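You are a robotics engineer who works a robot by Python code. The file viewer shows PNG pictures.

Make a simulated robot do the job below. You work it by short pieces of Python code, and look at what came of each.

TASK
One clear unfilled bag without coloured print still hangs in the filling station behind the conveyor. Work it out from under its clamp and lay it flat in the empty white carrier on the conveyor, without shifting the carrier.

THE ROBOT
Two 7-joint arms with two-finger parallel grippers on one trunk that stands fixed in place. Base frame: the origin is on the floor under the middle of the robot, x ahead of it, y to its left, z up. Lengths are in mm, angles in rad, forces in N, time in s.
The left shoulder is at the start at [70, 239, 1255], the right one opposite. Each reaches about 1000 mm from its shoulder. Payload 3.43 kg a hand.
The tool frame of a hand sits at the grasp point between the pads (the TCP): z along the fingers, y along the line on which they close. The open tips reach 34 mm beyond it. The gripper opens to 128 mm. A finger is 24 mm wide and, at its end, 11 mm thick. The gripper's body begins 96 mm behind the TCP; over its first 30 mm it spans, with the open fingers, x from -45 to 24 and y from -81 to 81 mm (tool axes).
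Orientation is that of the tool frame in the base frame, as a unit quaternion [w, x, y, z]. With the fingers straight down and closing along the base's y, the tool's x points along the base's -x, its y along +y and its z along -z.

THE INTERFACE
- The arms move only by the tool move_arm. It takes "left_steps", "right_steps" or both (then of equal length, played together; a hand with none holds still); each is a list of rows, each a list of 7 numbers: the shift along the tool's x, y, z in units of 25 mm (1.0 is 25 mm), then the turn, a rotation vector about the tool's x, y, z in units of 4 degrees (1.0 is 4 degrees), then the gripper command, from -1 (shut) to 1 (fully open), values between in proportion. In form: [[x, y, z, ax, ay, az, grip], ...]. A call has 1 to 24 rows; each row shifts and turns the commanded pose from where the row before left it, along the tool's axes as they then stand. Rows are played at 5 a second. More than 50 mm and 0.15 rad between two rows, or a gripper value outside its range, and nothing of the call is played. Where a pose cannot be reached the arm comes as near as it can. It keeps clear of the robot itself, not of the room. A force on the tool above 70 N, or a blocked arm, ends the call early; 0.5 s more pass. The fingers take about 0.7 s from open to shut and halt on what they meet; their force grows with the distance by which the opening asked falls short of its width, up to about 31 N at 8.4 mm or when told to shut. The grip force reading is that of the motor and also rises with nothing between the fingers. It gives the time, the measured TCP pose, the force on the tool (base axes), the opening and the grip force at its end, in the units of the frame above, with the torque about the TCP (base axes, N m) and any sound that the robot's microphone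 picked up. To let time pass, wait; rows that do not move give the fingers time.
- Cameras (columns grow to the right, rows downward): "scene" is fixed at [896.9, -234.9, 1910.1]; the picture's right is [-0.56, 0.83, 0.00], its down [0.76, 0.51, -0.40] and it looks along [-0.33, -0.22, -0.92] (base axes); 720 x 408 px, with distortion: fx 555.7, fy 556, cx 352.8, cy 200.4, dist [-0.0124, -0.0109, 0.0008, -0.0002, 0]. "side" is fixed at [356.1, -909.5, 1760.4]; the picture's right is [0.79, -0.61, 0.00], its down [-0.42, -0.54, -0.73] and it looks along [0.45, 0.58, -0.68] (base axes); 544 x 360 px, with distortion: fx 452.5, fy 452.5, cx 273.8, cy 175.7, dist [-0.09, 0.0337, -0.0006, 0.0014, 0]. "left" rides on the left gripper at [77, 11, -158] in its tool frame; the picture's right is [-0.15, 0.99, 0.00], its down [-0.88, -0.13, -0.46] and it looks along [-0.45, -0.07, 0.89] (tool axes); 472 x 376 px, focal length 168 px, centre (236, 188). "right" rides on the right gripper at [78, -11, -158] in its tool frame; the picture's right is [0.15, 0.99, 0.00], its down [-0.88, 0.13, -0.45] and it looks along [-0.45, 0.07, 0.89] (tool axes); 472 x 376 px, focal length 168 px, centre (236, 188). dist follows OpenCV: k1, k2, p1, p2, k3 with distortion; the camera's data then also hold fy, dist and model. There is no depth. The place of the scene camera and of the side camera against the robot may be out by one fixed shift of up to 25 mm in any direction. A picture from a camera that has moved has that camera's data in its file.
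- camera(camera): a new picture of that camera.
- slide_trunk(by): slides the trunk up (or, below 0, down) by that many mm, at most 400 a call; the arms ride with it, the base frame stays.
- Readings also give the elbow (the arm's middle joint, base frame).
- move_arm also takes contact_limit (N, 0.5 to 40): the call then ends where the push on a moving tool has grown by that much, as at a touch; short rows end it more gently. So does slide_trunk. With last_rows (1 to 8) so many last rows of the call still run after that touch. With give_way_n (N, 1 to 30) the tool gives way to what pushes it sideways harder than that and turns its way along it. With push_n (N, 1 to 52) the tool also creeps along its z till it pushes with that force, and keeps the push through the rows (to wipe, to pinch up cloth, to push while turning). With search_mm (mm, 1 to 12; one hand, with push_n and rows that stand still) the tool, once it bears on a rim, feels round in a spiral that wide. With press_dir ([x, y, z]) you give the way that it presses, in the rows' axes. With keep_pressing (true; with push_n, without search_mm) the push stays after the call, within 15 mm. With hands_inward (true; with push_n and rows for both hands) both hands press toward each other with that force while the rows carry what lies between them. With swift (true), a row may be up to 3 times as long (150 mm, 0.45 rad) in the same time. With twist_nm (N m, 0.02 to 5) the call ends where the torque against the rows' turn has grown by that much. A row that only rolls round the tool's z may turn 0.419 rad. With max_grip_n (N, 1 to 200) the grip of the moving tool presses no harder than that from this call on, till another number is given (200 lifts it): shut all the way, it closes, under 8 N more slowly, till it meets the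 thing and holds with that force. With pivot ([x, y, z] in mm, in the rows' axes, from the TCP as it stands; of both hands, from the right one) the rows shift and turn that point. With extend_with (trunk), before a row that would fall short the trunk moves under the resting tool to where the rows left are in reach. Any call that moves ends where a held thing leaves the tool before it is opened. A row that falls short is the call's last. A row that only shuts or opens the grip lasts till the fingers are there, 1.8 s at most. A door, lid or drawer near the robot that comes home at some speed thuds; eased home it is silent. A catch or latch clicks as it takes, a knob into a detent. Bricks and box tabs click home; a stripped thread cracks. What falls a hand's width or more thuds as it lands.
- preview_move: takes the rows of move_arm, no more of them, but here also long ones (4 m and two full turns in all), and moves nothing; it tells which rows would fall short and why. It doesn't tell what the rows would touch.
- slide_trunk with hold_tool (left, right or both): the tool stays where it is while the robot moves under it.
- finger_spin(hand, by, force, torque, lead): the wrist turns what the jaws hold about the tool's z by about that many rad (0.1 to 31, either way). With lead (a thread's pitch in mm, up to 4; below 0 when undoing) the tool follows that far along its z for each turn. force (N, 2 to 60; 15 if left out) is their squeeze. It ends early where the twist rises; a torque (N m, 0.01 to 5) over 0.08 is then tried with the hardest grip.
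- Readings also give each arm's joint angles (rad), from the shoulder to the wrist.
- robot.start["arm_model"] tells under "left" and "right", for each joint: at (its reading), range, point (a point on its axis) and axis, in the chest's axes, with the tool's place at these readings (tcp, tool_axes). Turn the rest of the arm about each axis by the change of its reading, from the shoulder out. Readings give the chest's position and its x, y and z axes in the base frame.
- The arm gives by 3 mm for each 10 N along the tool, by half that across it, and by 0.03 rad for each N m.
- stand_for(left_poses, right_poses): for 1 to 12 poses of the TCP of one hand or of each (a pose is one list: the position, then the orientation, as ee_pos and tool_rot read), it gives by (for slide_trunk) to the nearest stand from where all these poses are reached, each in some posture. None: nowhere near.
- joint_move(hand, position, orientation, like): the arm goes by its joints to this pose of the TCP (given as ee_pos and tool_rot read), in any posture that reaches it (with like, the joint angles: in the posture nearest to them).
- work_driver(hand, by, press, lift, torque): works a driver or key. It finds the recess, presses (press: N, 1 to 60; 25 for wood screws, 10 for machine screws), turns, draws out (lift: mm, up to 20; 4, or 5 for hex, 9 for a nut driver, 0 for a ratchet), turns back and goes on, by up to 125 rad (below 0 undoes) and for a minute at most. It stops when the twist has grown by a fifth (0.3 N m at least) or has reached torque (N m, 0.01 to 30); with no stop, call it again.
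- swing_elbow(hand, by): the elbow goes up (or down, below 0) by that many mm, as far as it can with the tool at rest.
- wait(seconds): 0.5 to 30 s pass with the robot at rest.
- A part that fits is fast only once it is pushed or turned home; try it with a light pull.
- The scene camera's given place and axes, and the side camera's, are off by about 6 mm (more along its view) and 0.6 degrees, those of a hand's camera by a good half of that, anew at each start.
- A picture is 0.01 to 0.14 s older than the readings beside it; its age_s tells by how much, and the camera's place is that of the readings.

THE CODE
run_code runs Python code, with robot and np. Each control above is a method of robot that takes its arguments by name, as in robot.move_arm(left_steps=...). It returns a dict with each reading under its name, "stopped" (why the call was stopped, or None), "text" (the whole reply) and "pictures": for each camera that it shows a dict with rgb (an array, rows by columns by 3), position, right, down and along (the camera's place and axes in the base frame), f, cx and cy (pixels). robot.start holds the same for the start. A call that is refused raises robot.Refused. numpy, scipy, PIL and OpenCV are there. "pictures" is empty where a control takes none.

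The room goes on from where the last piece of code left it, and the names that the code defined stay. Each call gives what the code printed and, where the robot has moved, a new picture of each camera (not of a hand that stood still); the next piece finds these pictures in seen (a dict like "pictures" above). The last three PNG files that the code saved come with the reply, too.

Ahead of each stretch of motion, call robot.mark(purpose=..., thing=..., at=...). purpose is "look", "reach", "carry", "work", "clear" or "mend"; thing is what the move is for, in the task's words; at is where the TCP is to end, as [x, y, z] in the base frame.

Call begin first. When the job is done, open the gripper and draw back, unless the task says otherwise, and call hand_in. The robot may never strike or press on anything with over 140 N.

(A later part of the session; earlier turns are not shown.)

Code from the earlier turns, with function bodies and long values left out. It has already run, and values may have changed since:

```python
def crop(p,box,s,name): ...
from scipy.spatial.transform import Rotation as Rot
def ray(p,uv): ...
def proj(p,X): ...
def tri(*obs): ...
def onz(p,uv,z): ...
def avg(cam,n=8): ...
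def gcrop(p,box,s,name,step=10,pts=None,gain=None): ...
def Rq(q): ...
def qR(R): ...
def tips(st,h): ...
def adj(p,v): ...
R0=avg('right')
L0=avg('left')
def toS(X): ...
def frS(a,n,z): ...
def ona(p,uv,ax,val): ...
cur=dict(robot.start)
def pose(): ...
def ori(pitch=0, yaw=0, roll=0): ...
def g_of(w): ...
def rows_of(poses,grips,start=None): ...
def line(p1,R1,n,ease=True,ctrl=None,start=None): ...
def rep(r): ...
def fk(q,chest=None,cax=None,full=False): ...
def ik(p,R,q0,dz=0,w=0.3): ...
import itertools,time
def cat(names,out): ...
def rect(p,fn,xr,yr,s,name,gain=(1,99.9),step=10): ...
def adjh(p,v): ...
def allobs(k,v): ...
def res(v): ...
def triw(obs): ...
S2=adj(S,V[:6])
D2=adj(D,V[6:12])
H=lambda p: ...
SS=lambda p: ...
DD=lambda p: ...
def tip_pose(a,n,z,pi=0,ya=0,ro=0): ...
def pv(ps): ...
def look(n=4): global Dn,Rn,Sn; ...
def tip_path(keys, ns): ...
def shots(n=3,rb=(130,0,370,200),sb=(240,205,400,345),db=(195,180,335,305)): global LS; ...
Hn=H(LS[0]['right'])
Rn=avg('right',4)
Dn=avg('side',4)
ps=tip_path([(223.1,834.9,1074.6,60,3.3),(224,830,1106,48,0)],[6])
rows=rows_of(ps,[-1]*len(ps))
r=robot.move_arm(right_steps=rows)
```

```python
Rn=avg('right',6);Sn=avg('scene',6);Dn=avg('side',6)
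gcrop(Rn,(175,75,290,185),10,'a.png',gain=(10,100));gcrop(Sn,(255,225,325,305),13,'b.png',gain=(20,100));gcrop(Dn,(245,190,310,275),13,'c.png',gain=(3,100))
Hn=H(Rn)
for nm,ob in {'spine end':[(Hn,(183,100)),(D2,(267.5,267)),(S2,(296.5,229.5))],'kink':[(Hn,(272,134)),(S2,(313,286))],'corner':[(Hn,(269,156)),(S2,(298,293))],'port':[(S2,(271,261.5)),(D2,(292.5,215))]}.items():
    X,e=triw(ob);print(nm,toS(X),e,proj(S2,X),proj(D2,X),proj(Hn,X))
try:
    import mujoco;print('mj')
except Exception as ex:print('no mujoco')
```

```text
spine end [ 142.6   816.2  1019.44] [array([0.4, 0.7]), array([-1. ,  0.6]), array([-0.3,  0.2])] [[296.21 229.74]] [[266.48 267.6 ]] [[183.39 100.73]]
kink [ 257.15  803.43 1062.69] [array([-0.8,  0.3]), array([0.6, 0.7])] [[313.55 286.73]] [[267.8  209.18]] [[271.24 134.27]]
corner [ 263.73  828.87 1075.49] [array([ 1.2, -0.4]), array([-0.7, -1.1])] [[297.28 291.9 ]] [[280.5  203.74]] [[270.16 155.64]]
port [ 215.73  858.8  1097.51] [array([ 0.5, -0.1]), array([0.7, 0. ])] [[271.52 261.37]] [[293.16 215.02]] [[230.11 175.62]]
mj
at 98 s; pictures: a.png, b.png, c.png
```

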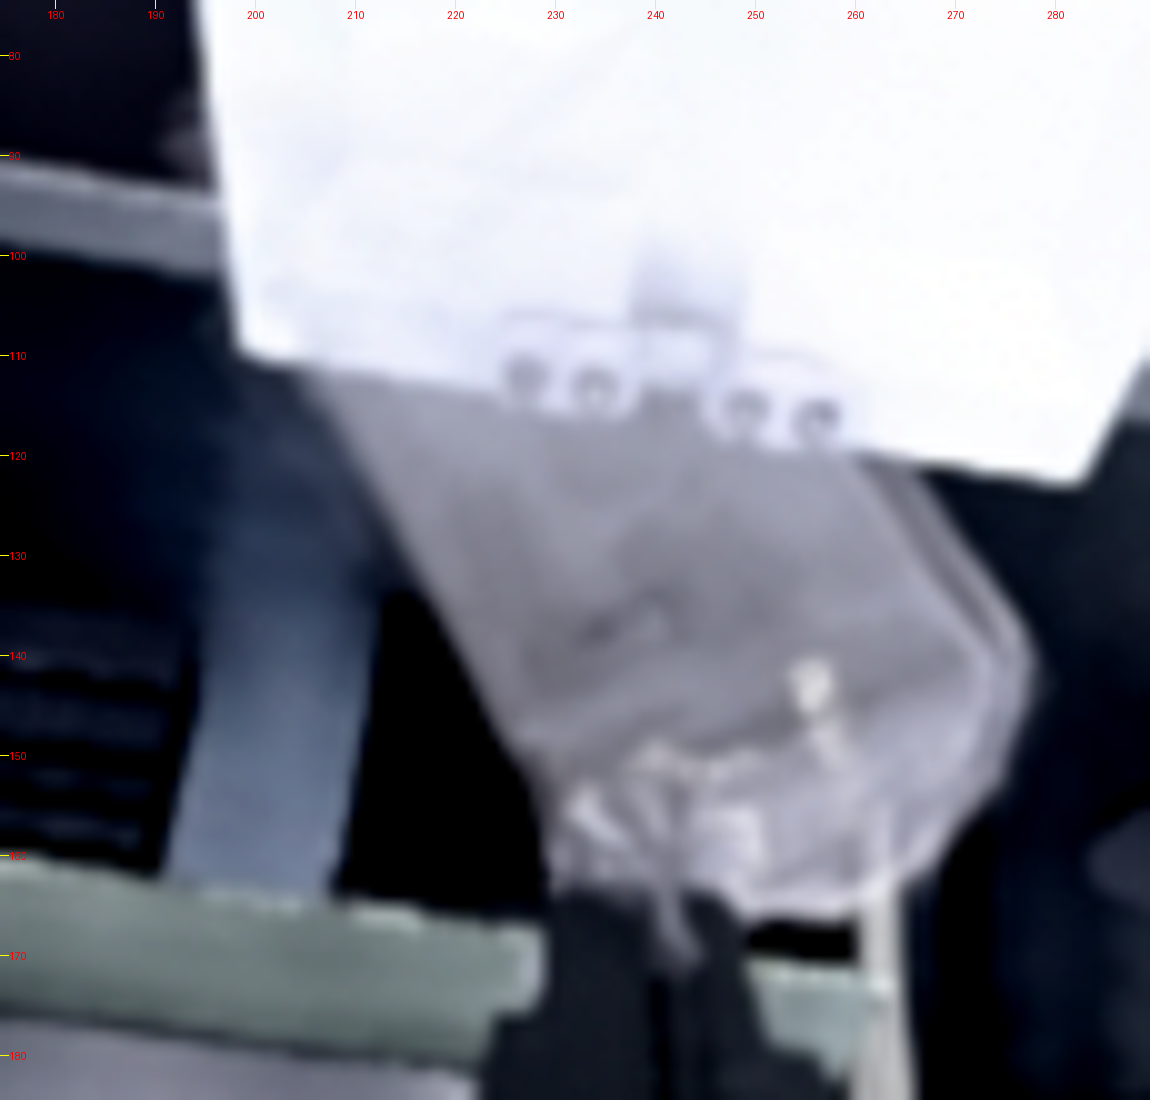

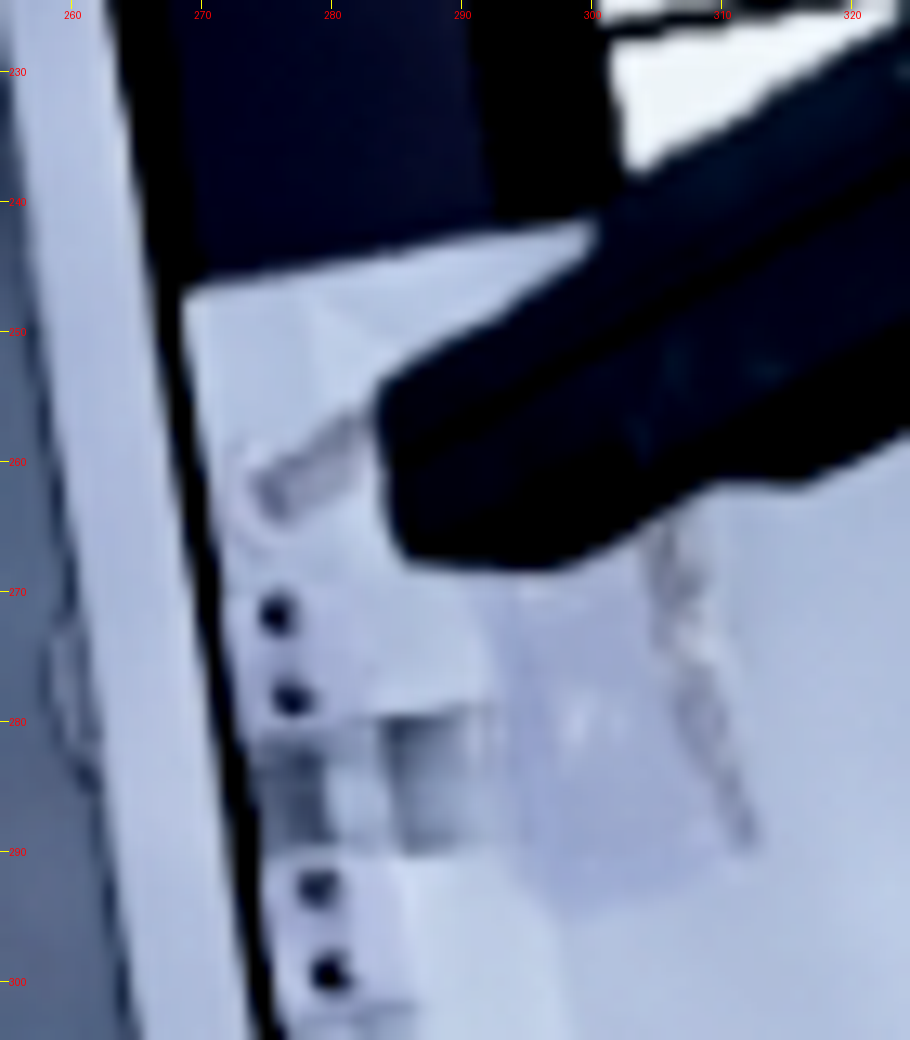

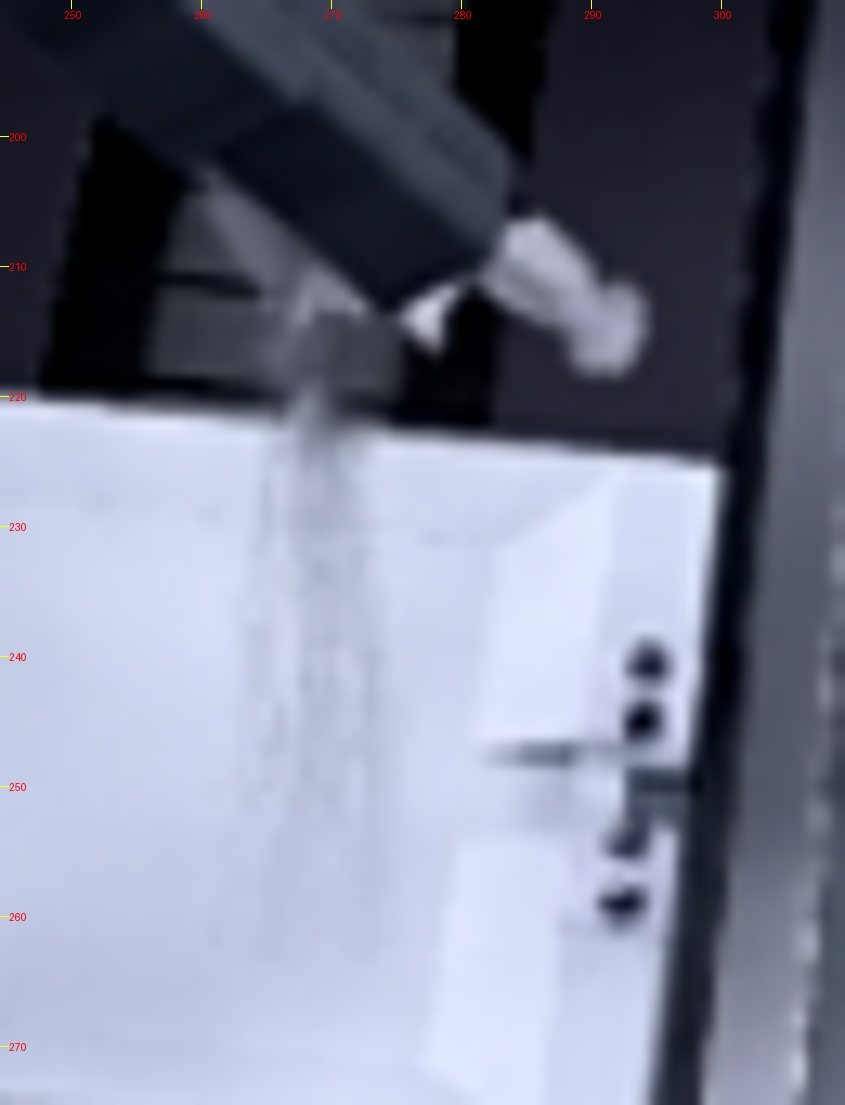

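```python
import os; print(os.cpu_count())
import scipy.linalg as sla
class Sheet:
    def __init__(s,Lg,nx=7,ny=6):
        s.nx,s.ny=nx,ny
        U=np.array([[ (i/(nx-1)-.5)*128*(0.85 if j==ny-1 else 1),j/(ny-1)*133] for j in range(ny) for i in range(nx)])
        T=[]
        for j in range(ny-1):
            for i in range(nx-1):
                a=j*nx+i;b=a+1;c=a+nx;d=c+1
                T+=[(a,b,d),(a,d,c)] if i>=nx//2 else [(a,b,c),(b,d,c)]
        s.U=U;s.T=np.array(T);E={}
        for t in T:
            for k in range(3):E.setdefault(tuple(sorted((t[k],t[(k+1)%3]))),[]).append(t[(k+2)%3])
        s.E=np.array(list(E));s.L=np.linalg.norm(U[s.E[:,0]]-U[s.E[:,1]],axis=1);n=len(U);Q=np.zeros((n,n))
        cr=lambda u,v:abs(u[0]*v[1]-u[1]*v[0])
        for (a,b),o in E.items():
            if len(o)<2:continue
            e=U[b]-U[a];l=np.linalg.norm(e);c=np.zeros(n);ar=0
            for k in o:
                h=cr(e,U[k]-U[a])/l;t=(U[k]-U[a])@e/l/l;c[k]+=1/h;c[a]-=(1-t)/h;c[b]-=t/h;ar+=h*l/2
            Q+=l*l/ar*np.outer(c,c)
        s.Q=Q*9810*Lg**3/(128*133/n);s.n=n;s.top=nx//2
        s.Dm=np.zeros((len(s.E),n));s.Dm[np.arange(len(s.E)),s.E[:,0]]=1;s.Dm[np.arange(len(s.E)),s.E[:,1]]=-1
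    def tent(s,p,slope,phi,lean=0):
        sl=np.radians(slope);sp=np.array([0,-np.cos(sl),-np.sin(sl)]);dn=np.array([0,np.sin(sl),-np.cos(sl)]);ax=np.array([1.,0,0]);ph=np.radians(phi)
        Rl=Rot.from_rotvec(sp*np.radians(lean)).as_matrix();dn=Rl@dn;ax=Rl@ax
        s.x=p+s.U[:,1:]*sp+abs(s.U[:,:1])*np.cos(ph)*dn+s.U[:,:1]*np.sin(ph)*ax;s.v=0*s.x
    def run(s,t,pin=None,mu=.7,dt=.001,damp=2.):
        w=np.ones(s.n)
        if pin is not None:w[s.top]=0
        G=(s.Dm*w)@s.Dm.T;WD=w[:,None]*s.Dm.T;I=1e-3*np.eye(len(s.E))
        for k in range(int(t/dt)):
            a=-s.Q@(s.x+.001*s.v)-damp*s.v;a[:,2]-=9810
            x=s.x+dt*(s.v+dt*a)
            if pin is not None:x[s.top]=pin((k+1)*dt)
            d=s.Dm@s.x;u=d/np.linalg.norm(d,axis=1)[:,None];cf=sla.cho_factor(G*(u@u.T)+I,check_finite=False);ln=np.zeros(s.n);lt=np.zeros((s.n,2))
            for it in range(3):
                lam=sla.cho_solve(cf,np.linalg.norm(s.Dm@x,axis=1)-s.L,check_finite=False);x-=WD@(u*lam[:,None])
                l2=np.maximum(ln-x[:,2],0);x[:,2]+=l2-ln;ln=l2
                t2=lt-(x-s.x)[:,:2];t2*=np.minimum(1,mu*ln/(np.linalg.norm(t2,axis=1)+1e-12))[:,None];x[:,:2]+=t2-lt;lt=t2
            s.v=(x-s.x)/dt;s.x=x
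    def stat(s):
        from scipy.spatial import ConvexHull
        return round(ConvexHull(s.x[:,:2],qhull_options='QJ').volume/ConvexHull(s.U).volume,2),[int(v) for v in s.x.mean(0)[:2]],int(s.x[:,2].max())
t0=time.time()
for Lg in (24,30,40):
    s=Sheet(Lg)
    for slope,phi,gap in ((57,1,2),(57,1,35),(57,20,2),(57,20,35),(25,1,30),(25,10,15)):
        s.tent(np.zeros(3),slope,phi,5);s.x[:,2]+=gap-s.x[:,2].min();s.run(.7);print(Lg,slope,phi,gap,s.stat())
    print(time.time()-t0)
```

```text
2
24 57 1 2 (0.85, [-7, 55], 20)
24 57 1 35 (0.96, [2, 60], 20)
24 57 20 2 (0.98, [27, 37], 0)
24 57 20 35 (0.76, [0, 18], 42)
24 25 1 30 (0.65, [-10, -19], 27)
24 25 10 15 (0.7, [-6, -19], 46)
0.9753649234771729
30 57 1 2 (1.0, [-9, 50], 0)
30 57 1 35 (1.0, [0, 53], 0)
30 57 20 2 (1.0, [6, 29], 0)
30 57 20 35 (1.0, [9, 20], 0)
30 25 1 30 (0.77, [7, -15], 26)
30 25 10 15 (1.0, [6, -18], 0)
1.8267722129821777
40 57 1 2 (1.0, [10, 29], 0)
40 57 1 35 (1.0, [11, 48], 0)
40 57 20 2 (1.0, [17, 8], 0)
40 57 20 35 (1.0, [21, 28], 0)
40 25 1 30 (1.0, [-8, -14], 0)
40 25 10 15 (1.0, [9, -37], 0)
2.682581901550293
at 98 s; pictures: none, as the robot has not moved
```

```python
rng=np.random.default_rng(0)
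def trial(Lg,slope,lean,gap,mu,phi=1,nx=7,ny=6):
    s=Sheet(Lg,nx,ny);s.tent(np.zeros(3),slope,phi,lean);s.x[:,2]+=gap-s.x[:,2].min();s.v=rng.normal(0,3,s.x.shape);s.run(.9,mu=mu)
    d=s.x[s.top]-s.x[-1-s.top]
    return s.stat()[0],*s.x.mean(0)[:2],np.degrees(np.arctan2(d[0],d[1]))
t0=time.time()
for slope,lean,gap in ((0,88,0),(0,60,0),(0,30,0),(0,8,0),(0,8,25),(20,45,0),(20,8,0),(20,8,25),(40,8,0),(40,8,25),(40,30,0),(57,5,0),(57,5,25)):
    o=''
    for Lg in (22,27,33,42):
        rs=np.array([trial(Lg,slope+rng.normal(0,3),lean+rng.normal(0,2),gap,rng.uniform(.4,1)) for i in range(5)])
        ok=rs[:,0]>.93
        o+=f' | Lg{Lg} {ok.sum()}/5 '+(str(rs[ok,1:].mean(0).round().astype(int))+str(rs[ok,1:].std(0).round().astype(int)) if ok.any() else '')
    print(slope,lean,gap,o)
print(time.time()-t0)
```

```text
0 88 0  | Lg22 0/5  | Lg27 0/5  | Lg33 0/5  | Lg42 0/5 
0 60 0  | Lg22 0/5  | Lg27 0/5  | Lg33 0/5  | Lg42 2/5 [-14 -69   0][3 1 1]
0 30 0  | Lg22 0/5  | Lg27 0/5  | Lg33 2/5 [-40 -61   1][1 0 0] | Lg42 5/5 [-42 -69  -1][2 3 2]
0 8 0  | Lg22 0/5  | Lg27 0/5  | Lg33 0/5  | Lg42 5/5 [ 50 -52 -16][6 3 5]
0 8 25  | Lg22 0/5  | Lg27 0/5  | Lg33 2/5 [ 24 -68  -7][3 1 3] | Lg42 5/5 [ 36 -53  -2][12  4  7]
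20 45 0  | Lg22 0/5  | Lg27 0/5  | Lg33 0/5  | Lg42 5/5 [-24 -47  -3][1 3 3]
20 8 0  | Lg22 0/5  | Lg27 0/5  | Lg33 1/5 [ 39 -20  -7][0 0 0] | Lg42 5/5 [ 56 -16 -23][14  7  6]
20 8 25  | Lg22 0/5  | Lg27 0/5  | Lg33 3/5 [ 30 -35   3][17  1  4] | Lg42 5/5 [  8 -21  -5][14  3  7]
40 8 0  | Lg22 0/5  | Lg27 0/5  | Lg33 3/5 [20 18 -6][9 3 4] | Lg42 5/5 [ 31   7 -14][6 7 3]
40 8 25  | Lg22 0/5  | Lg27 0/5  | Lg33 5/5 [ 2 14  4][2 4 4] | Lg42 5/5 [14 -5 -2][5 7 2]
40 30 0  | Lg22 0/5  | Lg27 0/5  | Lg33 0/5  | Lg42 5/5 [ 53  47 -52][ 8  8 11]
57 5 0  | Lg22 0/5  | Lg27 4/5 [-12  53   1][5 9 4] | Lg33 5/5 [ 0 50  0][4 3 2] | Lg42 5/5 [21 26 -9][5 3 2]
57 5 25  | Lg22 0/5  | Lg27 5/5 [-6 54  6][4 8 3] | Lg33 5/5 [-1 48  3][1 7 2] | Lg42 5/5 [ 6 38  4][3 7 2]
68.50838351249695
at 98 s; pictures: none, as the robot has not moved
```

```python
def runp(s,t,tool,k=6e4,kin=6e4,mu=.7,damp=3.):
    # tool(t)->(pinch point, pitch deg); the first triangles are kept in the fingers' plane
    dt=.001
    for i in range(int(t/dt)):
        p,pi=tool(i*dt);ids=[s.top-1,s.top+1,s.top+s.nx]
        s.v[ids,0]-=dt*(k*(s.x[ids,0]-p[0])+50*s.v[ids,0])
        sl=np.radians(72-pi);dn=np.array([0,np.sin(sl),-np.cos(sl)]);j=s.top+s.nx
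        s.v[j]-=dt*(kin*((s.x[j]-p)@dn))*dn
        s.run(.00101,pin=lambda _:p,mu=mu,damp=damp)
def desc(s):
    p=s.x[s.top];nx=s.nx
    return f'end{(s.x[-1-s.top]-p).round()} corner{(s.x[0]-p).round()} sep top {np.linalg.norm(s.x[0]-s.x[nx-1]):.0f} bot {np.linalg.norm(s.x[-1]-s.x[-nx]):.0f}'
for Lg in (20,24,28,33,40):
    s=Sheet(Lg);p=np.array([0,0,400.]);s.tent(p,15,1,3)
    runp(s,1.5,lambda t:(p,60));print(Lg,60,desc(s))
    last=60
    for pi in (77,48,30,15,0):
        runp(s,1.8,lambda t:(p,last+(pi-last)*min(t/.8,1)));last=pi;print('  ',pi,desc(s))
qc=np.array(cur['right_joint angles'])
for pi,ya in ((30,0),(20,0),(10,0),(0,0),(20,15),(10,20)):
    print(pi,ya,pv([tip_pose(222,790,1125,pi,ya),tip_pose(222,745,1115,pi,ya)]))
```

```text
20 60 end[ -50.  -55. -100.] corner[ 21.  23. -53.] sep top 17 bot 55
   77 end[-54. -41. -95.] corner[ 26.  11. -53.] sep top 16 bot 65
   48 end[ -40.  -65. -104.] corner[ 15.  33. -52.] sep top 12 bot 58
   30 end[ -13.  -72. -110.] corner[  4.  49. -41.] sep top 12 bot 53
   15 end[  -3.  -59. -119.] corner[ -1.  55. -32.] sep top 13 bot 56
   0 end[  -0.  -40. -127.] corner[ -4.  60. -23.] sep top 19 bot 65
24 60 end[-38. -81. -93.] corner[ 14.  34. -52.] sep top 10 bot 50
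   77 end[-55. -65. -86.] corner[ 23.  18. -55.] sep top 15 bot 46
   48 end[-26. -84. -97.] corner[  9.  40. -49.] sep top 9 bot 44
   30 end[  -0.  -77. -108.] corner[ -4.  49. -41.] sep top 6 bot 60
   15 end[   1.  -60. -119.] corner[ -5.  54. -33.] sep top 8 bot 67
   0 end[   1.  -40. -127.] corner[ -6.  59. -25.] sep top 13 bot 76
28 60 end[  -4. -105.  -81.] corner[ -7.  34. -54.] sep top 7 bot 69
   77 end[  -6. -114.  -67.] corner[ -3.  27. -58.] sep top 5 bot 65
   48 end[ -1. -94. -93.] corner[ -6.  41. -49.] sep top 8 bot 67
   30 end[   0.  -76. -109.] corner[ -8.  49. -41.] sep top 10 bot 72
   15 end[   1.  -59. -119.] corner[ -9.  54. -33.] sep top 13 bot 77
   0 end[   1.  -39. -127.] corner[-10.  58. -24.] sep top 18 bot 83
33 60 end[   0. -107.  -79.] corner[ -4.  29. -57.] sep top 9 bot 77
   77 end[  -0. -115.  -67.] corner[ -4.  24. -59.] sep top 9 bot 75
   48 end[  0. -94. -94.] corner[ -5.  37. -52.] sep top 10 bot 79
   30 end[   0.  -75. -110.] corner[ -6.  45. -45.] sep top 12 bot 83
   15 end[  -0.  -57. -120.] corner[ -7.  51. -38.] sep top 15 bot 86
   0 end[  -0.  -38. -127.] corner[ -9.  56. -30.] sep top 18 bot 90
40 60 end[   0. -107.  -80.] corner[-12.  29. -56.] sep top 25 bot 87
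   77 end[  -0. -114.  -69.] corner[-12.  23. -58.] sep top 25 bot 86
   48 end[  0. -93. -95.] corner[-13.  37. -51.] sep top 27 bot 88
   30 end[   0.  -74. -110.] corner[-14.  45. -43.] sep top 29 bot 90
   15 end[  -0.  -57. -120.] corner[-15.  50. -36.] sep top 31 bot 92
   0 end[  -0.  -37. -128.] corner[-17.  55. -28.] sep top 33 bot 94
30 0 every row is in reach
20 0 every row is in reach
10 0 every row is in reach
0 0 every row is in reach
20 15 every row is in reach
10 20 right hand would fall short: row 1, 2 (row 1: joint 3, 5 at its end (1 is at the shoulder); short by 4.0 mm and 0.07 rad; another posture of the arm reaches the last pose; with extend_with the robot looks for a place from which the rows are in reach)
at 103 s; pictures: scene, side
```

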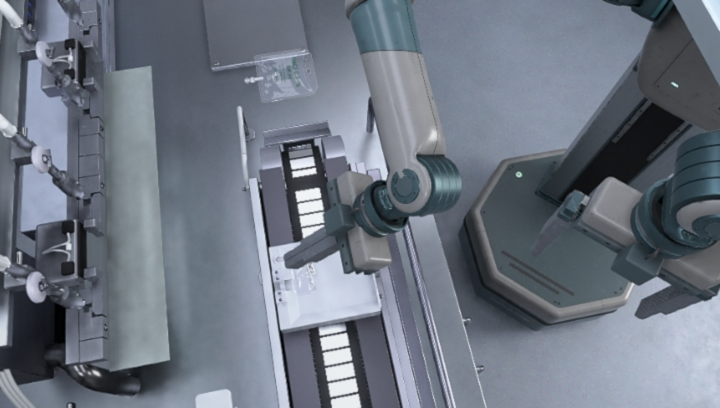

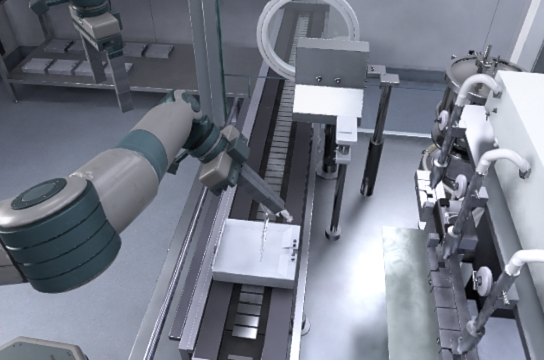

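```python
for nx in (3,5):
  for Lg in (22,28,35,45):
    s=Sheet(Lg,nx,6);p=np.array([0,0,400.]);s.tent(p,15,1,3);kw=dict(k=4e5,kin=4e5)
    runp(s,1.5,lambda t:(p,60),**kw);print(nx,Lg,60,desc(s))
    last=60
    for pi in (77,48,10):
        runp(s,1.8,lambda t:(p,last+(pi-last)*min(t/.8,1)),**kw);last=pi;print('    ',pi,desc(s))
    s.run(2,pin=lambda t:p);print('     point',desc(s))
```

```text
3 22 60 end[-60. -76. -78.] corner[  0.   3. -64.] sep top 8 bot 19
     77 end[-39.  27. -81.] corner[  0.  -8. -64.] sep top 0 bot 0
     48 end[-68. -57. -85.] corner[  0.  21. -60.] sep top 0 bot 0
     10 end[  -2.  -63. -117.] corner[  0.  56. -30.] sep top 0 bot 0
     point end[  -6.  -70. -113.] corner[  5.  54. -34.] sep top 0 bot 0
3 28 60 end[ 80. -62. -62.] corner[ -0.  10. -63.] sep top 0 bot 0
     77 end[ 62.  15. -69.] corner[ -0.  -9. -63.] sep top 0 bot 0
     48 end[ 62. -86. -69.] corner[ -0.  24. -59.] sep top 0 bot 0
     10 end[  -3.  -63. -117.] corner[ -0.  56. -30.] sep top 0 bot 0
     point end[  -4.  -70. -113.] corner[  3.  54. -34.] sep top 0 bot 0
3 35 60 end[ 73. -89. -45.] corner[ -0.  13. -63.] sep top 0 bot 0
     77 end[ 84. -11. -49.] corner[ -0.  -8. -64.] sep top 0 bot 0
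     48 end[   9. -120.  -57.] corner[ -0.  27. -58.] sep top 0 bot 0
     10 end[  -0.  -63. -117.] corner[ -0.  56. -31.] sep top 0 bot 0
     point end[   1.  -70. -113.] corner[ -1.  54. -34.] sep top 0 bot 0
3 45 60 end[  -0. -129.  -32.] corner[  0.  16. -62.] sep top 0 bot 0
     77 end[  -4. -133.    6.] corner[  0.  -3. -64.] sep top 0 bot 0
     48 end[   0. -120.  -57.] corner[ -0.  27. -58.] sep top 0 bot 0
     10 end[   0.  -63. -117.] corner[ -0.  56. -31.] sep top 0 bot 0
     point end[  -0.  -70. -113.] corner[  0.  54. -34.] sep top 0 bot 0
5 22 60 end[ 50. -13. -95.] corner[-10.  15. -61.] sep top 0 bot 0
     77 end[ 37. -17. -94.] corner[-11.  -3. -62.] sep top 0 bot 0
     48 end[ 58. -43. -95.] corner[ -8.  27. -57.] sep top 0 bot 0
     10 end[   2.  -63. -117.] corner[ -0.  56. -30.] sep top 0 bot 0
     point end[  -1.  -65. -116.] corner[  1.  56. -31.] sep top 0 bot 0
5 28 60 end[  31. -116.  -44.] corner[ -4.  17. -62.] sep top 3 bot 0
     77 end[ 47. -95. -36.] corner[ -7.  -1. -63.] sep top 6 bot 1
     48 end[-69. -53. -84.] corner[  4.  23. -59.] sep top 0 bot 0
     10 end[   1.  -63. -117.] corner[ -0.  56. -30.] sep top 0 bot 0
     point end[   4.  -64. -116.] corner[ -2.  56. -31.] sep top 2 bot 12
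5 35 60 end[ -15. -124.  -46.] corner[ -3.  17. -62.] sep top 6 bot 71
     77 end[-78. -76. -52.] corner[ 13.  -3. -61.] sep top 8 bot 67
     48 end[  -9. -114.  -67.] corner[ -6.  28. -57.] sep top 7 bot 69
     10 end[  -4.  -54. -121.] corner[ -8.  56. -29.] sep top 12 bot 74
     point end[   0.    1. -133.] corner[-64.   1.  -0.] sep top 128 bot 109
5 45 60 end[  -3. -127.  -40.] corner[-14.  17. -58.] sep top 17 bot 71
     77 end[  -3. -133.   -4.] corner[-14.   0. -61.] sep top 17 bot 70
     48 end[  -2. -116.  -64.] corner[-13.  28. -54.] sep top 16 bot 69
     10 end[  -1.  -57. -120.] corner[-14.  54. -27.] sep top 19 bot 75
     point end[  -0.   -3. -133.] corner[-64.   4.  -0.] sep top 128 bot 109
at 103 s; pictures: none, as the robot has not moved
```

```python
def mk(Lg,pat,nx=5,ny=6,bw=.85):
    s=Sheet.__new__(Sheet);s.nx,s.ny=nx,ny
    U=np.array([[(i/(nx-1)-.5)*128*(bw if j==ny-1 else 1),j/(ny-1)*133] for j in range(ny) for i in range(nx)]);T=[]
    for j in range(ny-1):
        for i in range(nx-1):
            a=j*nx+i;b=a+1;c=a+nx;d=c+1
            f={1:i>=nx//2,2:i<nx//2,3:True,4:(i+j)%2==0,5:(i+j)%2==1}[pat]
            T+=[(a,b,d),(a,d,c)] if f else [(a,b,c),(b,d,c)]
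    s.U=U;s.T=np.array(T);E={}
    for t in T:
        for k in range(3):E.setdefault(tuple(sorted((t[k],t[(k+1)%3]))),[]).append(t[(k+2)%3])
    s.E=np.array(list(E));s.L=np.linalg.norm(U[s.E[:,0]]-U[s.E[:,1]],axis=1);n=len(U);Q=np.zeros((n,n))
    for (a,b),o in E.items():
        if len(o)<2:continue
        e=U[b]-U[a];l=np.linalg.norm(e);c=np.zeros(n);ar=0
        for k in o:
            v=U[k]-U[a];h=abs(e[0]*v[1]-e[1]*v[0])/l;t=v@e/l/l;c[k]+=1/h;c[a]-=(1-t)/h;c[b]-=t/h;ar+=h*l/2
        Q+=l*l/ar*np.outer(c,c)
    s.Q=Q*9810*Lg**3/(128*133/n);s.n=n;s.top=nx//2
    s.Dm=np.zeros((len(s.E),n));s.Dm[np.arange(len(s.E)),s.E[:,0]]=1;s.Dm[np.arange(len(s.E)),s.E[:,1]]=-1
    return s
kw=dict(k=2e5,kin=4e5)
for pat in (1,2,3,4,5):
  for Lg in (25,28,31):
    s=mk(Lg,pat);p=np.array([0,0,400.]);s.tent(p,15,1,3)
    runp(s,1.5,lambda t:(p,60),**kw);print(pat,Lg,60,desc(s))
    last=60
    for pi in (85,48,5,-15,-35,0):
        s.v+=rng.normal(0,5,s.x.shape)
        runp(s,2,lambda t:(p,last+(pi-last)*min(t/.8,1)),**kw);last=pi
        if pi!=85:print('      ',pi,desc(s))
```

```text
1 25 60 end[-74. -52. -78.] corner[ 13.   9. -59.] sep top 10 bot 27
       48 end[-62. -75. -82.] corner[ 10.  22. -58.] sep top 6 bot 16
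       5 end[  -0.  -53. -122.] corner[ -0.  59. -26.] sep top 0 bot 0
       -15 end[  -0.  -11. -133.] corner[ 0. 64. -6.] sep top 0 bot 0
       -35 end[ -12.   -3. -130.] corner[ -2.  57. -29.] sep top 0 bot 0
       0 end[   2.  -43. -126.] corner[  0.  61. -21.] sep top 0 bot 1
1 28 60 end[-74. -65. -72.] corner[ 13.  11. -59.] sep top 8 bot 38
       48 end[-43. -96. -77.] corner[  8.  26. -57.] sep top 5 bot 52
       5 end[  -2.  -47. -124.] corner[ -5.  58. -25.] sep top 8 bot 62
       -15 end[   0.   -3. -133.] corner[-6. 63. -5.] sep top 22 bot 78
       -35 end[   4.   39. -127.] corner[-5. 62. 16.] sep top 45 bot 90
       0 end[  -2.  -36. -128.] corner[ -5.  60. -20.] sep top 11 bot 67
1 31 60 end[-58. -95. -63.] corner[ 10.  14. -61.] sep top 6 bot 58
       48 end[ -14. -113.  -68.] corner[ -1.  28. -57.] sep top 3 bot 64
       5 end[  -3.  -46. -125.] corner[ -6.  58. -25.] sep top 10 bot 70
       -15 end[  -1.   -2. -133.] corner[-8. 63. -5.] sep top 19 bot 79
       -35 end[   3.   40. -127.] corner[-7. 61. 16.] sep top 33 bot 88
       0 end[  -2.  -35. -128.] corner[ -7.  60. -20.] sep top 13 bot 72
2 25 60 end[-47. -92. -75.] corner[ 18.  22. -53.] sep top 0 bot 0
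       48 end[-45. -89. -82.] corner[ 15.  31. -52.] sep top 0 bot 0
       5 end[  -0.  -53. -122.] corner[ -0.  59. -26.] sep top 0 bot 0
       -15 end[  -0.  -11. -133.] corner[-0. 64. -6.] sep top 0 bot 0
       -35 end[  16.   27. -128.] corner[-14.  59.  13.] sep top 0 bot 0
       0 end[   0.  -43. -126.] corner[ -0.  61. -21.] sep top 0 bot 0
2 28 60 end[-58. -87. -70.] corner[ 18.  21. -54.] sep top 0 bot 0
       48 end[-41. -98. -75.] corner[ 13.  30. -53.] sep top 0 bot 0
       5 end[  -1.  -53. -122.] corner[  0.  59. -26.] sep top 0 bot 0
       -15 end[   0.  -11. -133.] corner[-0. 64. -6.] sep top 0 bot 0
       -35 end[  -0.   32. -129.] corner[-0. 62. 15.] sep top 1 bot 1
       0 end[   0.  -43. -126.] corner[ -0.  61. -21.] sep top 0 bot 0
2 31 60 end[-54. -96. -63.] corner[ 16.  20. -56.] sep top 0 bot 0
       48 end[ -31. -109.  -67.] corner[ 10.  29. -55.] sep top 0 bot 0
       5 end[  -0.  -53. -122.] corner[ -0.  59. -26.] sep top 0 bot 0
       -15 end[   0.  -11. -133.] corner[ 0. 64. -6.] sep top 0 bot 0
       -35 end[   0.   32. -129.] corner[ 0. 62. 15.] sep top 0 bot 1
       0 end[  -0.  -43. -126.] corner[  0.  61. -21.] sep top 0 bot 0
3 25 60 end[-68. -54. -83.] corner[ 20.  23. -51.] sep top 24 bot 35
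       48 end[-56. -78. -84.] corner[ 16.  31. -51.] sep top 18 bot 23
       5 end[  -0.  -53. -122.] corner[ -0.  59. -26.] sep top 0 bot 0
       -15 end[   2.   -8. -133.] corner[-2. 64. -5.] sep top 25 bot 65
       -35 end[   5.   35. -128.] corner[-1. 62. 16.] sep top 57 bot 85
       0 end[  -0.  -43. -126.] corner[  0.  61. -21.] sep top 1 bot 7
3 28 60 end[-67. -67. -78.] corner[ 19.  23. -52.] sep top 22 bot 42
       48 end[-49. -92. -76.] corner[ 14.  30. -52.] sep top 14 bot 24
       5 end[  -0.  -53. -122.] corner[ -1.  59. -26.] sep top 1 bot 12
       -15 end[   1.   -7. -133.] corner[-4. 64. -5.] sep top 20 bot 67
       -35 end[   4.   36. -128.] corner[-2. 62. 16.] sep top 47 bot 84
       0 end[  -0.  -41. -127.] corner[ -3.  61. -20.] sep top 5 bot 42
3 31 60 end[-61. -89. -66.] corner[ 18.  21. -54.] sep top 17 bot 37
       48 end[ -37. -106.  -68.] corner[ 11.  29. -55.] sep top 8 bot 20
       5 end[   1.  -50. -123.] corner[  5.  59. -25.] sep top 6 bot 45
       -15 end[  -1.   -6. -133.] corner[ 5. 63. -5.] sep top 18 bot 69
       -35 end[  -4.   37. -128.] corner[ 4. 62. 16.] sep top 35 bot 82
       0 end[   1.  -40. -127.] corner[  5.  60. -20.] sep top 9 bot 54
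4 25 60 end[-77. -41. -75.] corner[ 12.  10. -60.] sep top 0 bot 0
       48 end[-65. -71. -80.] corner[  9.  23. -58.] sep top 0 bot 0
       5 end[   0.  -53. -122.] corner[ -0.  59. -26.] sep top 0 bot 0
       -15 end[   0.  -11. -133.] corner[-0. 64. -6.] sep top 0 bot 0
       -35 end[  12.   -9. -130.] corner[  2.  54. -33.] sep top 0 bot 0
       0 end[  -1.  -43. -126.] corner[ -0.  61. -21.] sep top 0 bot 0
4 28 60 end[  41. -110.  -47.] corner[ -6.  17. -61.] sep top 0 bot 0
       48 end[-57. -89. -72.] corner[  8.  26. -57.] sep top 0 bot 0
       5 end[   0.  -53. -122.] corner[ -0.  59. -26.] sep top 0 bot 3
       -15 end[   0.   -6. -133.] corner[ -3.  61. -19.] sep top 6 bot 83
       -35 end[  -0.   39. -127.] corner[ -4.  63. -10.] sep top 8 bot 97
       0 end[   0.  -40. -127.] corner[ -1.  58. -27.] sep top 2 bot 65
4 31 60 end[  10. -127.  -36.] corner[ -1.  17. -62.] sep top 0 bot 0
       48 end[  42. -105.  -65.] corner[ -5.  28. -57.] sep top 0 bot 0
       5 end[  -0.  -50. -123.] corner[ -6.  58. -25.] sep top 12 bot 45
       -15 end[   0.   -6. -133.] corner[-9. 63. -5.] sep top 18 bot 55
       -35 end[  -0.   40. -127.] corner[-14.  59.  16.] sep top 28 bot 71
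       0 end[   0.  -40. -127.] corner[ -6.  60. -20.] sep top 12 bot 43
5 25 60 end[-64. -40. -88.] corner[ 13.  18. -59.] sep top 0 bot 4
       48 end[-58. -61. -91.] corner[  9.  28. -56.] sep top 0 bot 0
       5 end[   0.  -53. -122.] corner[  0.  59. -26.] sep top 0 bot 0
       -15 end[  -0.  -11. -133.] corner[ 0. 64. -6.] sep top 0 bot 0
       -35 end[  -2.   32. -129.] corner[ 3. 62. 15.] sep top 0 bot 0
       0 end[   0.  -43. -126.] corner[  0.  61. -21.] sep top 0 bot 0
5 28 60 end[-65. -57. -82.] corner[ 11.  17. -59.] sep top 3 bot 13
       48 end[-55. -76. -85.] corner[  9.  28. -56.] sep top 0 bot 0
       5 end[  -1.  -53. -122.] corner[  0.  59. -26.] sep top 0 bot 0
       -15 end[  -0.  -11. -133.] corner[-0. 64. -6.] sep top 0 bot 0
       -35 end[   0.   32. -129.] corner[-0. 62. 15.] sep top 0 bot 0
       0 end[   0.  -43. -126.] corner[ -0.  61. -21.] sep top 0 bot 0
5 31 60 end[ -0. -97. -86.] corner[ 19.  22. -52.] sep top 38 bot 91
       48 end[  -0.  -79. -102.] corner[ 14.  30. -52.] sep top 30 bot 105
       5 end[  -0.  -19. -129.] corner[  8.  58. -25.] sep top 16 bot 100
       -15 end[  -0.   20. -129.] corner[ 7. 63. -6.] sep top 15 bot 98
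       -35 end[   0.   59. -116.] corner[ 7. 61. 15.] sep top 15 bot 97
       0 end[  -0.  -10. -130.] corner[  8.  60. -20.] sep top 16 bot 99
at 103 s; pictures: none, as the robot has not moved
```

```python
def online(obs):
    # a line along the station axis seen in several pictures -> (n,z)
    A_=[];b=[]
    for p,uv in obs:
        o,r_=ray(p,uv);o=toS(o);r_=toS(r_);nn=np.array([r_[2],-r_[1]]);nn/=np.linalg.norm(nn);A_.append(nn);b.append(nn@o[1:])
    return np.linalg.lstsq(np.array(A_),np.array(b),rcond=None)[0]
print('guard tube',online([(S2,(412,250)),(D2,(190,232)),(H(R0),(238,176)),(L0,(140,127))]))
print('table edge',online([(S2,(440,245)),(D2,(165,252)),(H(R0),(238,108))]))
print('outer rail',online([(S2,(392,250)),(D2,(196,252))]))
qc=np.array(cur['right_joint angles'])
for dz in (0,-100,-200,-300):
  for ya in (0,-20,-40):
    o=''
    for pi in (0,-10,-20,-30):
        p,R=tip_pose(222,745,1125,pi,ya);q,e=ik(p,R,np.array([1.9,.8,-2.3,1.9,-2.8,1.6,-1.]),dz);o+=f' {pi}:{e:.0f}'
        if pi==-20:q20=q
    print(dz,ya,o,q20)
for pi,ya in ((-5,0),(-10,0),(-15,0),(-20,0),(-10,-15),(-20,-15)):
    print(pi,ya,pv([tip_pose(222,800,1125,20,ya/2),tip_pose(222,770,1130,0,ya),tip_pose(222,750,1130,pi,ya)]))
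```

```text
guard tube [621.29 951.53]
table edge [525.82 801.56]
outer rail [659.21 982.84]
0 0  0:12 -10:52 -20:89 -30:127 [ 1.88  0.45 -2.54  1.91 -2.83  1.98 -0.69]
0 -20  0:19 -10:65 -20:106 -30:140 [ 1.85  0.26 -2.54  1.61 -2.39  1.98 -0.67]
0 -40  0:40 -10:84 -20:123 -30:91 [ 1.73  0.13 -2.54  1.16 -2.2   1.98 -0.82]
-100 0  0:0 -10:33 -20:70 -30:108 [ 2.09  0.5  -2.54  2.05 -2.83  1.98 -0.81]
-100 -20  0:6 -10:52 -20:95 -30:133 [ 2.08  0.27 -2.54  1.76 -2.34  1.98 -0.75]
-100 -40  0:40 -10:83 -20:124 -30:116 [ 2.    0.17 -2.54  1.41 -2.12  1.98 -0.87]
-200 0  0:0 -10:3 -20:41 -30:77 [ 2.28  0.5  -2.54  2.11 -2.77  1.98 -0.88]
-200 -20  0:0 -10:31 -20:73 -30:111 [ 2.27  0.28 -2.54  1.82 -2.32  1.98 -0.87]
-200 -40  0:36 -10:75 -20:112 -30:144 [ 2.18  0.18 -2.54  1.47 -2.13  1.98 -1.01]
-300 0  0:0 -10:0 -20:4 -30:38 [ 2.44  0.46 -2.54  2.11 -2.68  1.98 -0.95]
-300 -20  0:0 -10:4 -20:43 -30:78 [ 2.42  0.28 -2.54  1.81 -2.33  1.98 -1.01]
-300 -40  0:27 -10:60 -20:91 -30:119 [ 2.32  0.18 -2.54  1.44 -2.18  1.98 -1.18]
-5 0 right hand would fall short: row 3 (row 3: joint 3, 6 at its end (1 is at the shoulder); short by 13.0 mm and 0.052 rad; another posture of the arm reaches the last pose; with extend_with the robot looks for a place from which the rows are in reach)
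-10 0 right hand would fall short: row 3 (row 3: joint 3, 6 at its end (1 is at the shoulder); short by 17.0 mm and 0.14 rad; another posture of the arm reaches the last pose; with extend_with the robot looks for a place from which the rows are in reach)
-15 0 right hand would fall short: row 3 (row 3: joint 3, 6 at its end (1 is at the shoulder); short by 18.0 mm and 0.227 rad; another posture of the arm reaches the last pose; with extend_with the robot looks for a place from which the rows are in reach)
-20 0 right hand would fall short: row 3 (row 3: joint 3, 6 at its end (1 is at the shoulder); short by 19.0 mm and 0.297 rad; another posture of the arm reaches the last pose; with extend_with the robot looks for a place from which the rows are in reach)
-10 -15 right hand would fall short: row 3 (row 3: joint 3, 6 at its end (1 is at the shoulder); short by 19.0 mm and 0.157 rad; another posture of the arm reaches the last pose; with extend_with the robot looks for a place from which the rows are in reach)
-20 -15 right hand would fall short: row 3 (row 3: joint 3, 6 at its end (1 is at the shoulder); short by 21.0 mm and 0.332 rad; another posture of the arm reaches the last pose; with extend_with the robot looks for a place from which the rows are in reach)
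at 107 s; pictures: scene, side
```

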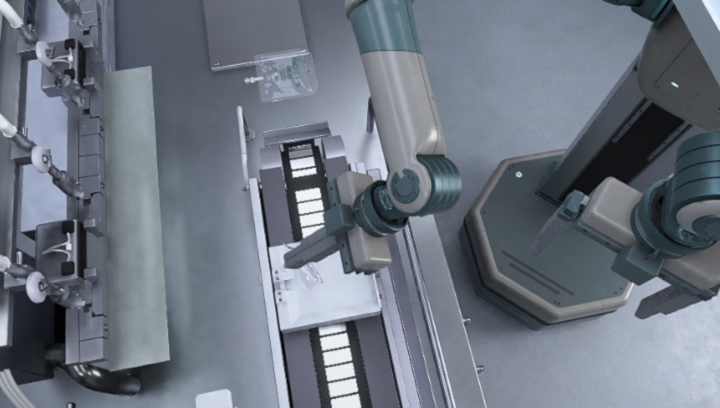

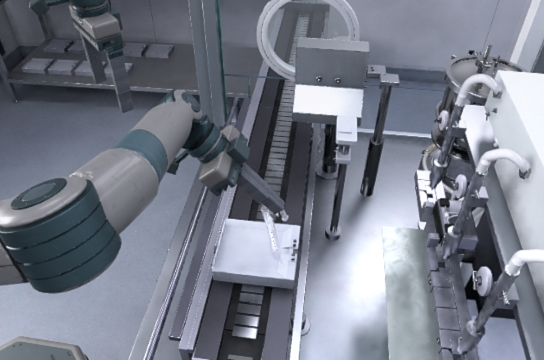

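```python
import copy
variants=[(1,25),(2,28),(2,34),(3,25),(3,28),(4,25),(4,28),(4,31),(5,28)]
def hang(pat,Lg,pis):
    s=mk(Lg,pat);p=np.array([0,0,400.]);s.tent(p,72-pis[0],.5,0);last=pis[0];out={}
    for pi in pis:
        s.v+=rng.normal(0,5,s.x.shape);runp(s,1.8,lambda t:(p,last+(pi-last)*min(t/.6,1)),**kw);last=pi;out[pi]=copy.deepcopy(s)
    return out
def fin(s):
    d=s.x[s.top]-s.x[-1-s.top];a=s.stat()
    return f'{a[0]:.2f} {a[1]} {np.degrees(np.arctan2(d[0],d[1])):.0f}'
t0=time.time();HG={}
for v in variants:
    HG[v]=hang(*v,(5,-5,-15,-30))
    for pi,s0 in HG[v].items():
        o=f'{v} {pi} sep {np.linalg.norm(s0.x[-1]-s0.x[-5]):.0f}'
        for gap in (0,15,40):
            s=copy.deepcopy(s0);s.x[:,2]+=gap-s.x[:,2].min();s.v+=rng.normal(0,5,s.x.shape);s.run(1.1);o+=' | '+fin(s)
        print(o)
print(time.time()-t0)
```

```text
(1, 25) 5 sep 63 | 1.00 [1, 43] 0 | 0.78 [-12, 62] -9 | 1.00 [2, 74] 3
(1, 25) -5 sep 79 | 1.00 [0, 30] 0 | 1.00 [-5, 73] -1 | 1.00 [-4, 50] 8
(1, 25) -15 sep 92 | 1.00 [0, 48] -0 | 1.00 [0, 37] -3 | 0.79 [-1, 28] -1
(1, 25) -30 sep 102 | 0.63 [0, 36] 2 | 0.79 [1, 51] 2 | 0.59 [0, 38] -0
(2, 28) 5 sep 0 | 0.50 [-28, 39] -13 | 0.11 [1, 66] -9 | 0.50 [38, 79] -12
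(2, 28) -5 sep 0 | 0.41 [21, 2] 93 | 1.00 [-10, 54] -2 | 0.81 [2, 40] 2
(2, 28) -15 sep 0 | 0.76 [16, 46] 20 | 0.30 [-15, 33] 83 | 0.30 [17, 24] -79
(2, 28) -30 sep 0 | 0.43 [13, 106] -3 | 0.50 [-11, 116] -29 | 0.50 [32, 106] 33
(2, 34) 5 sep 0 | 0.50 [41, 70] -21 | 1.00 [11, 65] -2 | 0.50 [-33, 75] -3
(2, 34) -5 sep 0 | 0.41 [-19, -1] -99 | 0.30 [17, 8] -81 | 1.00 [0, 58] -6
(2, 34) -15 sep 0 | 1.00 [1, 69] -12 | 0.30 [16, 27] -85 | 1.00 [2, 62] -4
(2, 34) -30 sep 0 | 0.36 [2, 76] -59 | 0.50 [23, 100] 20 | 1.00 [-3, 154] -3
(3, 25) 5 sep 0 | 0.50 [33, 49] 20 | 0.73 [-40, 67] 9 | 0.03 [1, 75] -3
(3, 25) -5 sep 22 | 0.81 [-7, 33] -3 | 1.00 [-7, 49] -11 | 1.00 [-13, 27] -15
(3, 25) -15 sep 67 | 0.91 [-9, 56] -12 | 0.83 [-19, 20] -20 | 0.83 [-19, 13] -19
(3, 25) -30 sep 83 | 0.97 [1, 59] 16 | 0.91 [2, 77] 12 | 0.87 [-3, 57] 28
(3, 28) 5 sep 6 | 1.00 [0, 57] -10 | 0.88 [1, 59] -9 | 1.00 [-21, 65] -4
(3, 28) -5 sep 54 | 0.91 [-14, 28] -7 | 1.00 [-2, 57] -9 | 0.93 [-34, 25] -12
(3, 28) -15 sep 67 | 0.91 [-15, 49] -7 | 0.85 [-16, 12] -23 | 0.69 [-26, 4] -33
(3, 28) -30 sep 81 | 0.90 [5, 68] 9 | 0.86 [-2, 57] 12 | 1.00 [7, 57] 13
(4, 25) 5 sep 46 | 1.00 [1, 57] 1 | 0.96 [0, 32] -1 | 1.00 [3, 41] 2
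(4, 25) -5 sep 69 | 0.94 [-2, 50] 0 | 1.00 [0, 45] -1 | 1.00 [5, 36] 0
(4, 25) -15 sep 86 | 1.00 [0, 44] -0 | 0.82 [0, 24] -0 | 0.87 [2, 27] -0
(4, 25) -30 sep 99 | 0.61 [0, 11] -0 | 0.78 [0, 38] -0 | 0.58 [0, 38] -0
(4, 28) 5 sep 61 | 0.96 [0, 34] -0 | 1.00 [7, 45] 4 | 1.00 [0, 27] 0
(4, 28) -5 sep 71 | 0.96 [0, 49] 0 | 1.00 [-1, 41] -0 | 1.00 [0, 44] 1
(4, 28) -15 sep 82 | 0.97 [-6, 60] 2 | 1.00 [1, 55] 2 | 1.00 [-6, 22] -1
(4, 28) -30 sep 94 | 0.81 [0, 52] -0 | 1.00 [0, 51] -0 | 0.61 [1, 26] -1
(4, 31) 5 sep 65 | 0.96 [0, 30] -0 | 1.00 [0, 41] -1 | 1.00 [0, 38] -1
(4, 31) -5 sep 73 | 1.00 [-2, 44] 1 | 1.00 [-12, 45] -7 | 1.00 [2, 34] 4
(4, 31) -15 sep 81 | 1.00 [0, 39] 1 | 1.00 [0, 45] 0 | 0.55 [-1, 21] -0
(4, 31) -30 sep 90 | 0.49 [0, 43] 2 | 1.00 [-2, 55] -14 | 0.61 [0, 22] 3
(5, 28) 5 sep 0 | 0.34 [1, 56] 1 | 0.39 [0, 51] 1 | 0.50 [-42, 76] 15
(5, 28) -5 sep 0 | 0.41 [15, 7] 69 | 0.41 [-18, 2] -86 | 0.30 [19, 1] -83
(5, 28) -15 sep 0 | 0.41 [-21, 25] -92 | 0.47 [-12, 3] 86 | 0.30 [15, 21] -90
(5, 28) -30 sep 0 | 0.30 [-19, 62] 92 | 0.18 [-12, 117] 19 | 0.40 [6, 109] -42
47.49083614349365
at 107 s; pictures: none, as the robot has not moved
```

```python
ps=tip_path([(224.8,830.7,1104.8,48.3,0),(224,820,1116,40,0),(222.5,775,1128,14,0),(222,750,1126,3,0)],[3,7,4])
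rows=rows_of(ps,[-1]*len(ps));t=pv(ps);print(t);print(pv(ps+[tip_pose(222,735,1114,3)]))
assert 'every' in t
robot.mark(purpose="mend",thing="clear unfilled bag",at=[float(x) for x in ps[-1][0]])
r=robot.move_arm(right_steps=rows);rep(r);print(r['right_joint angles'],toS(r['right_elbow']))
shots(3,rb=(150,10,340,190),sb=(260,205,410,345),db=(185,170,315,300))
```

```text
every row is in reach
every row is in reach
stop None t 110.8 S [ 221.47  715.73 1127.7 ] tip [ 221.37  749.69 1126.08] z [-0.3 99.9 -4.8] F [-0.49  0.07 -0.4 ] T [-14. -28.  10.] open 0.0 gf 29.9
[1.96, 0.475, -2.47, 2.115, -2.609, 2.019, -0.641] [  19.23  608.11 1379.3 ]
at 111 s; pictures: scene, right, side, a.png, b.png, c.png
```

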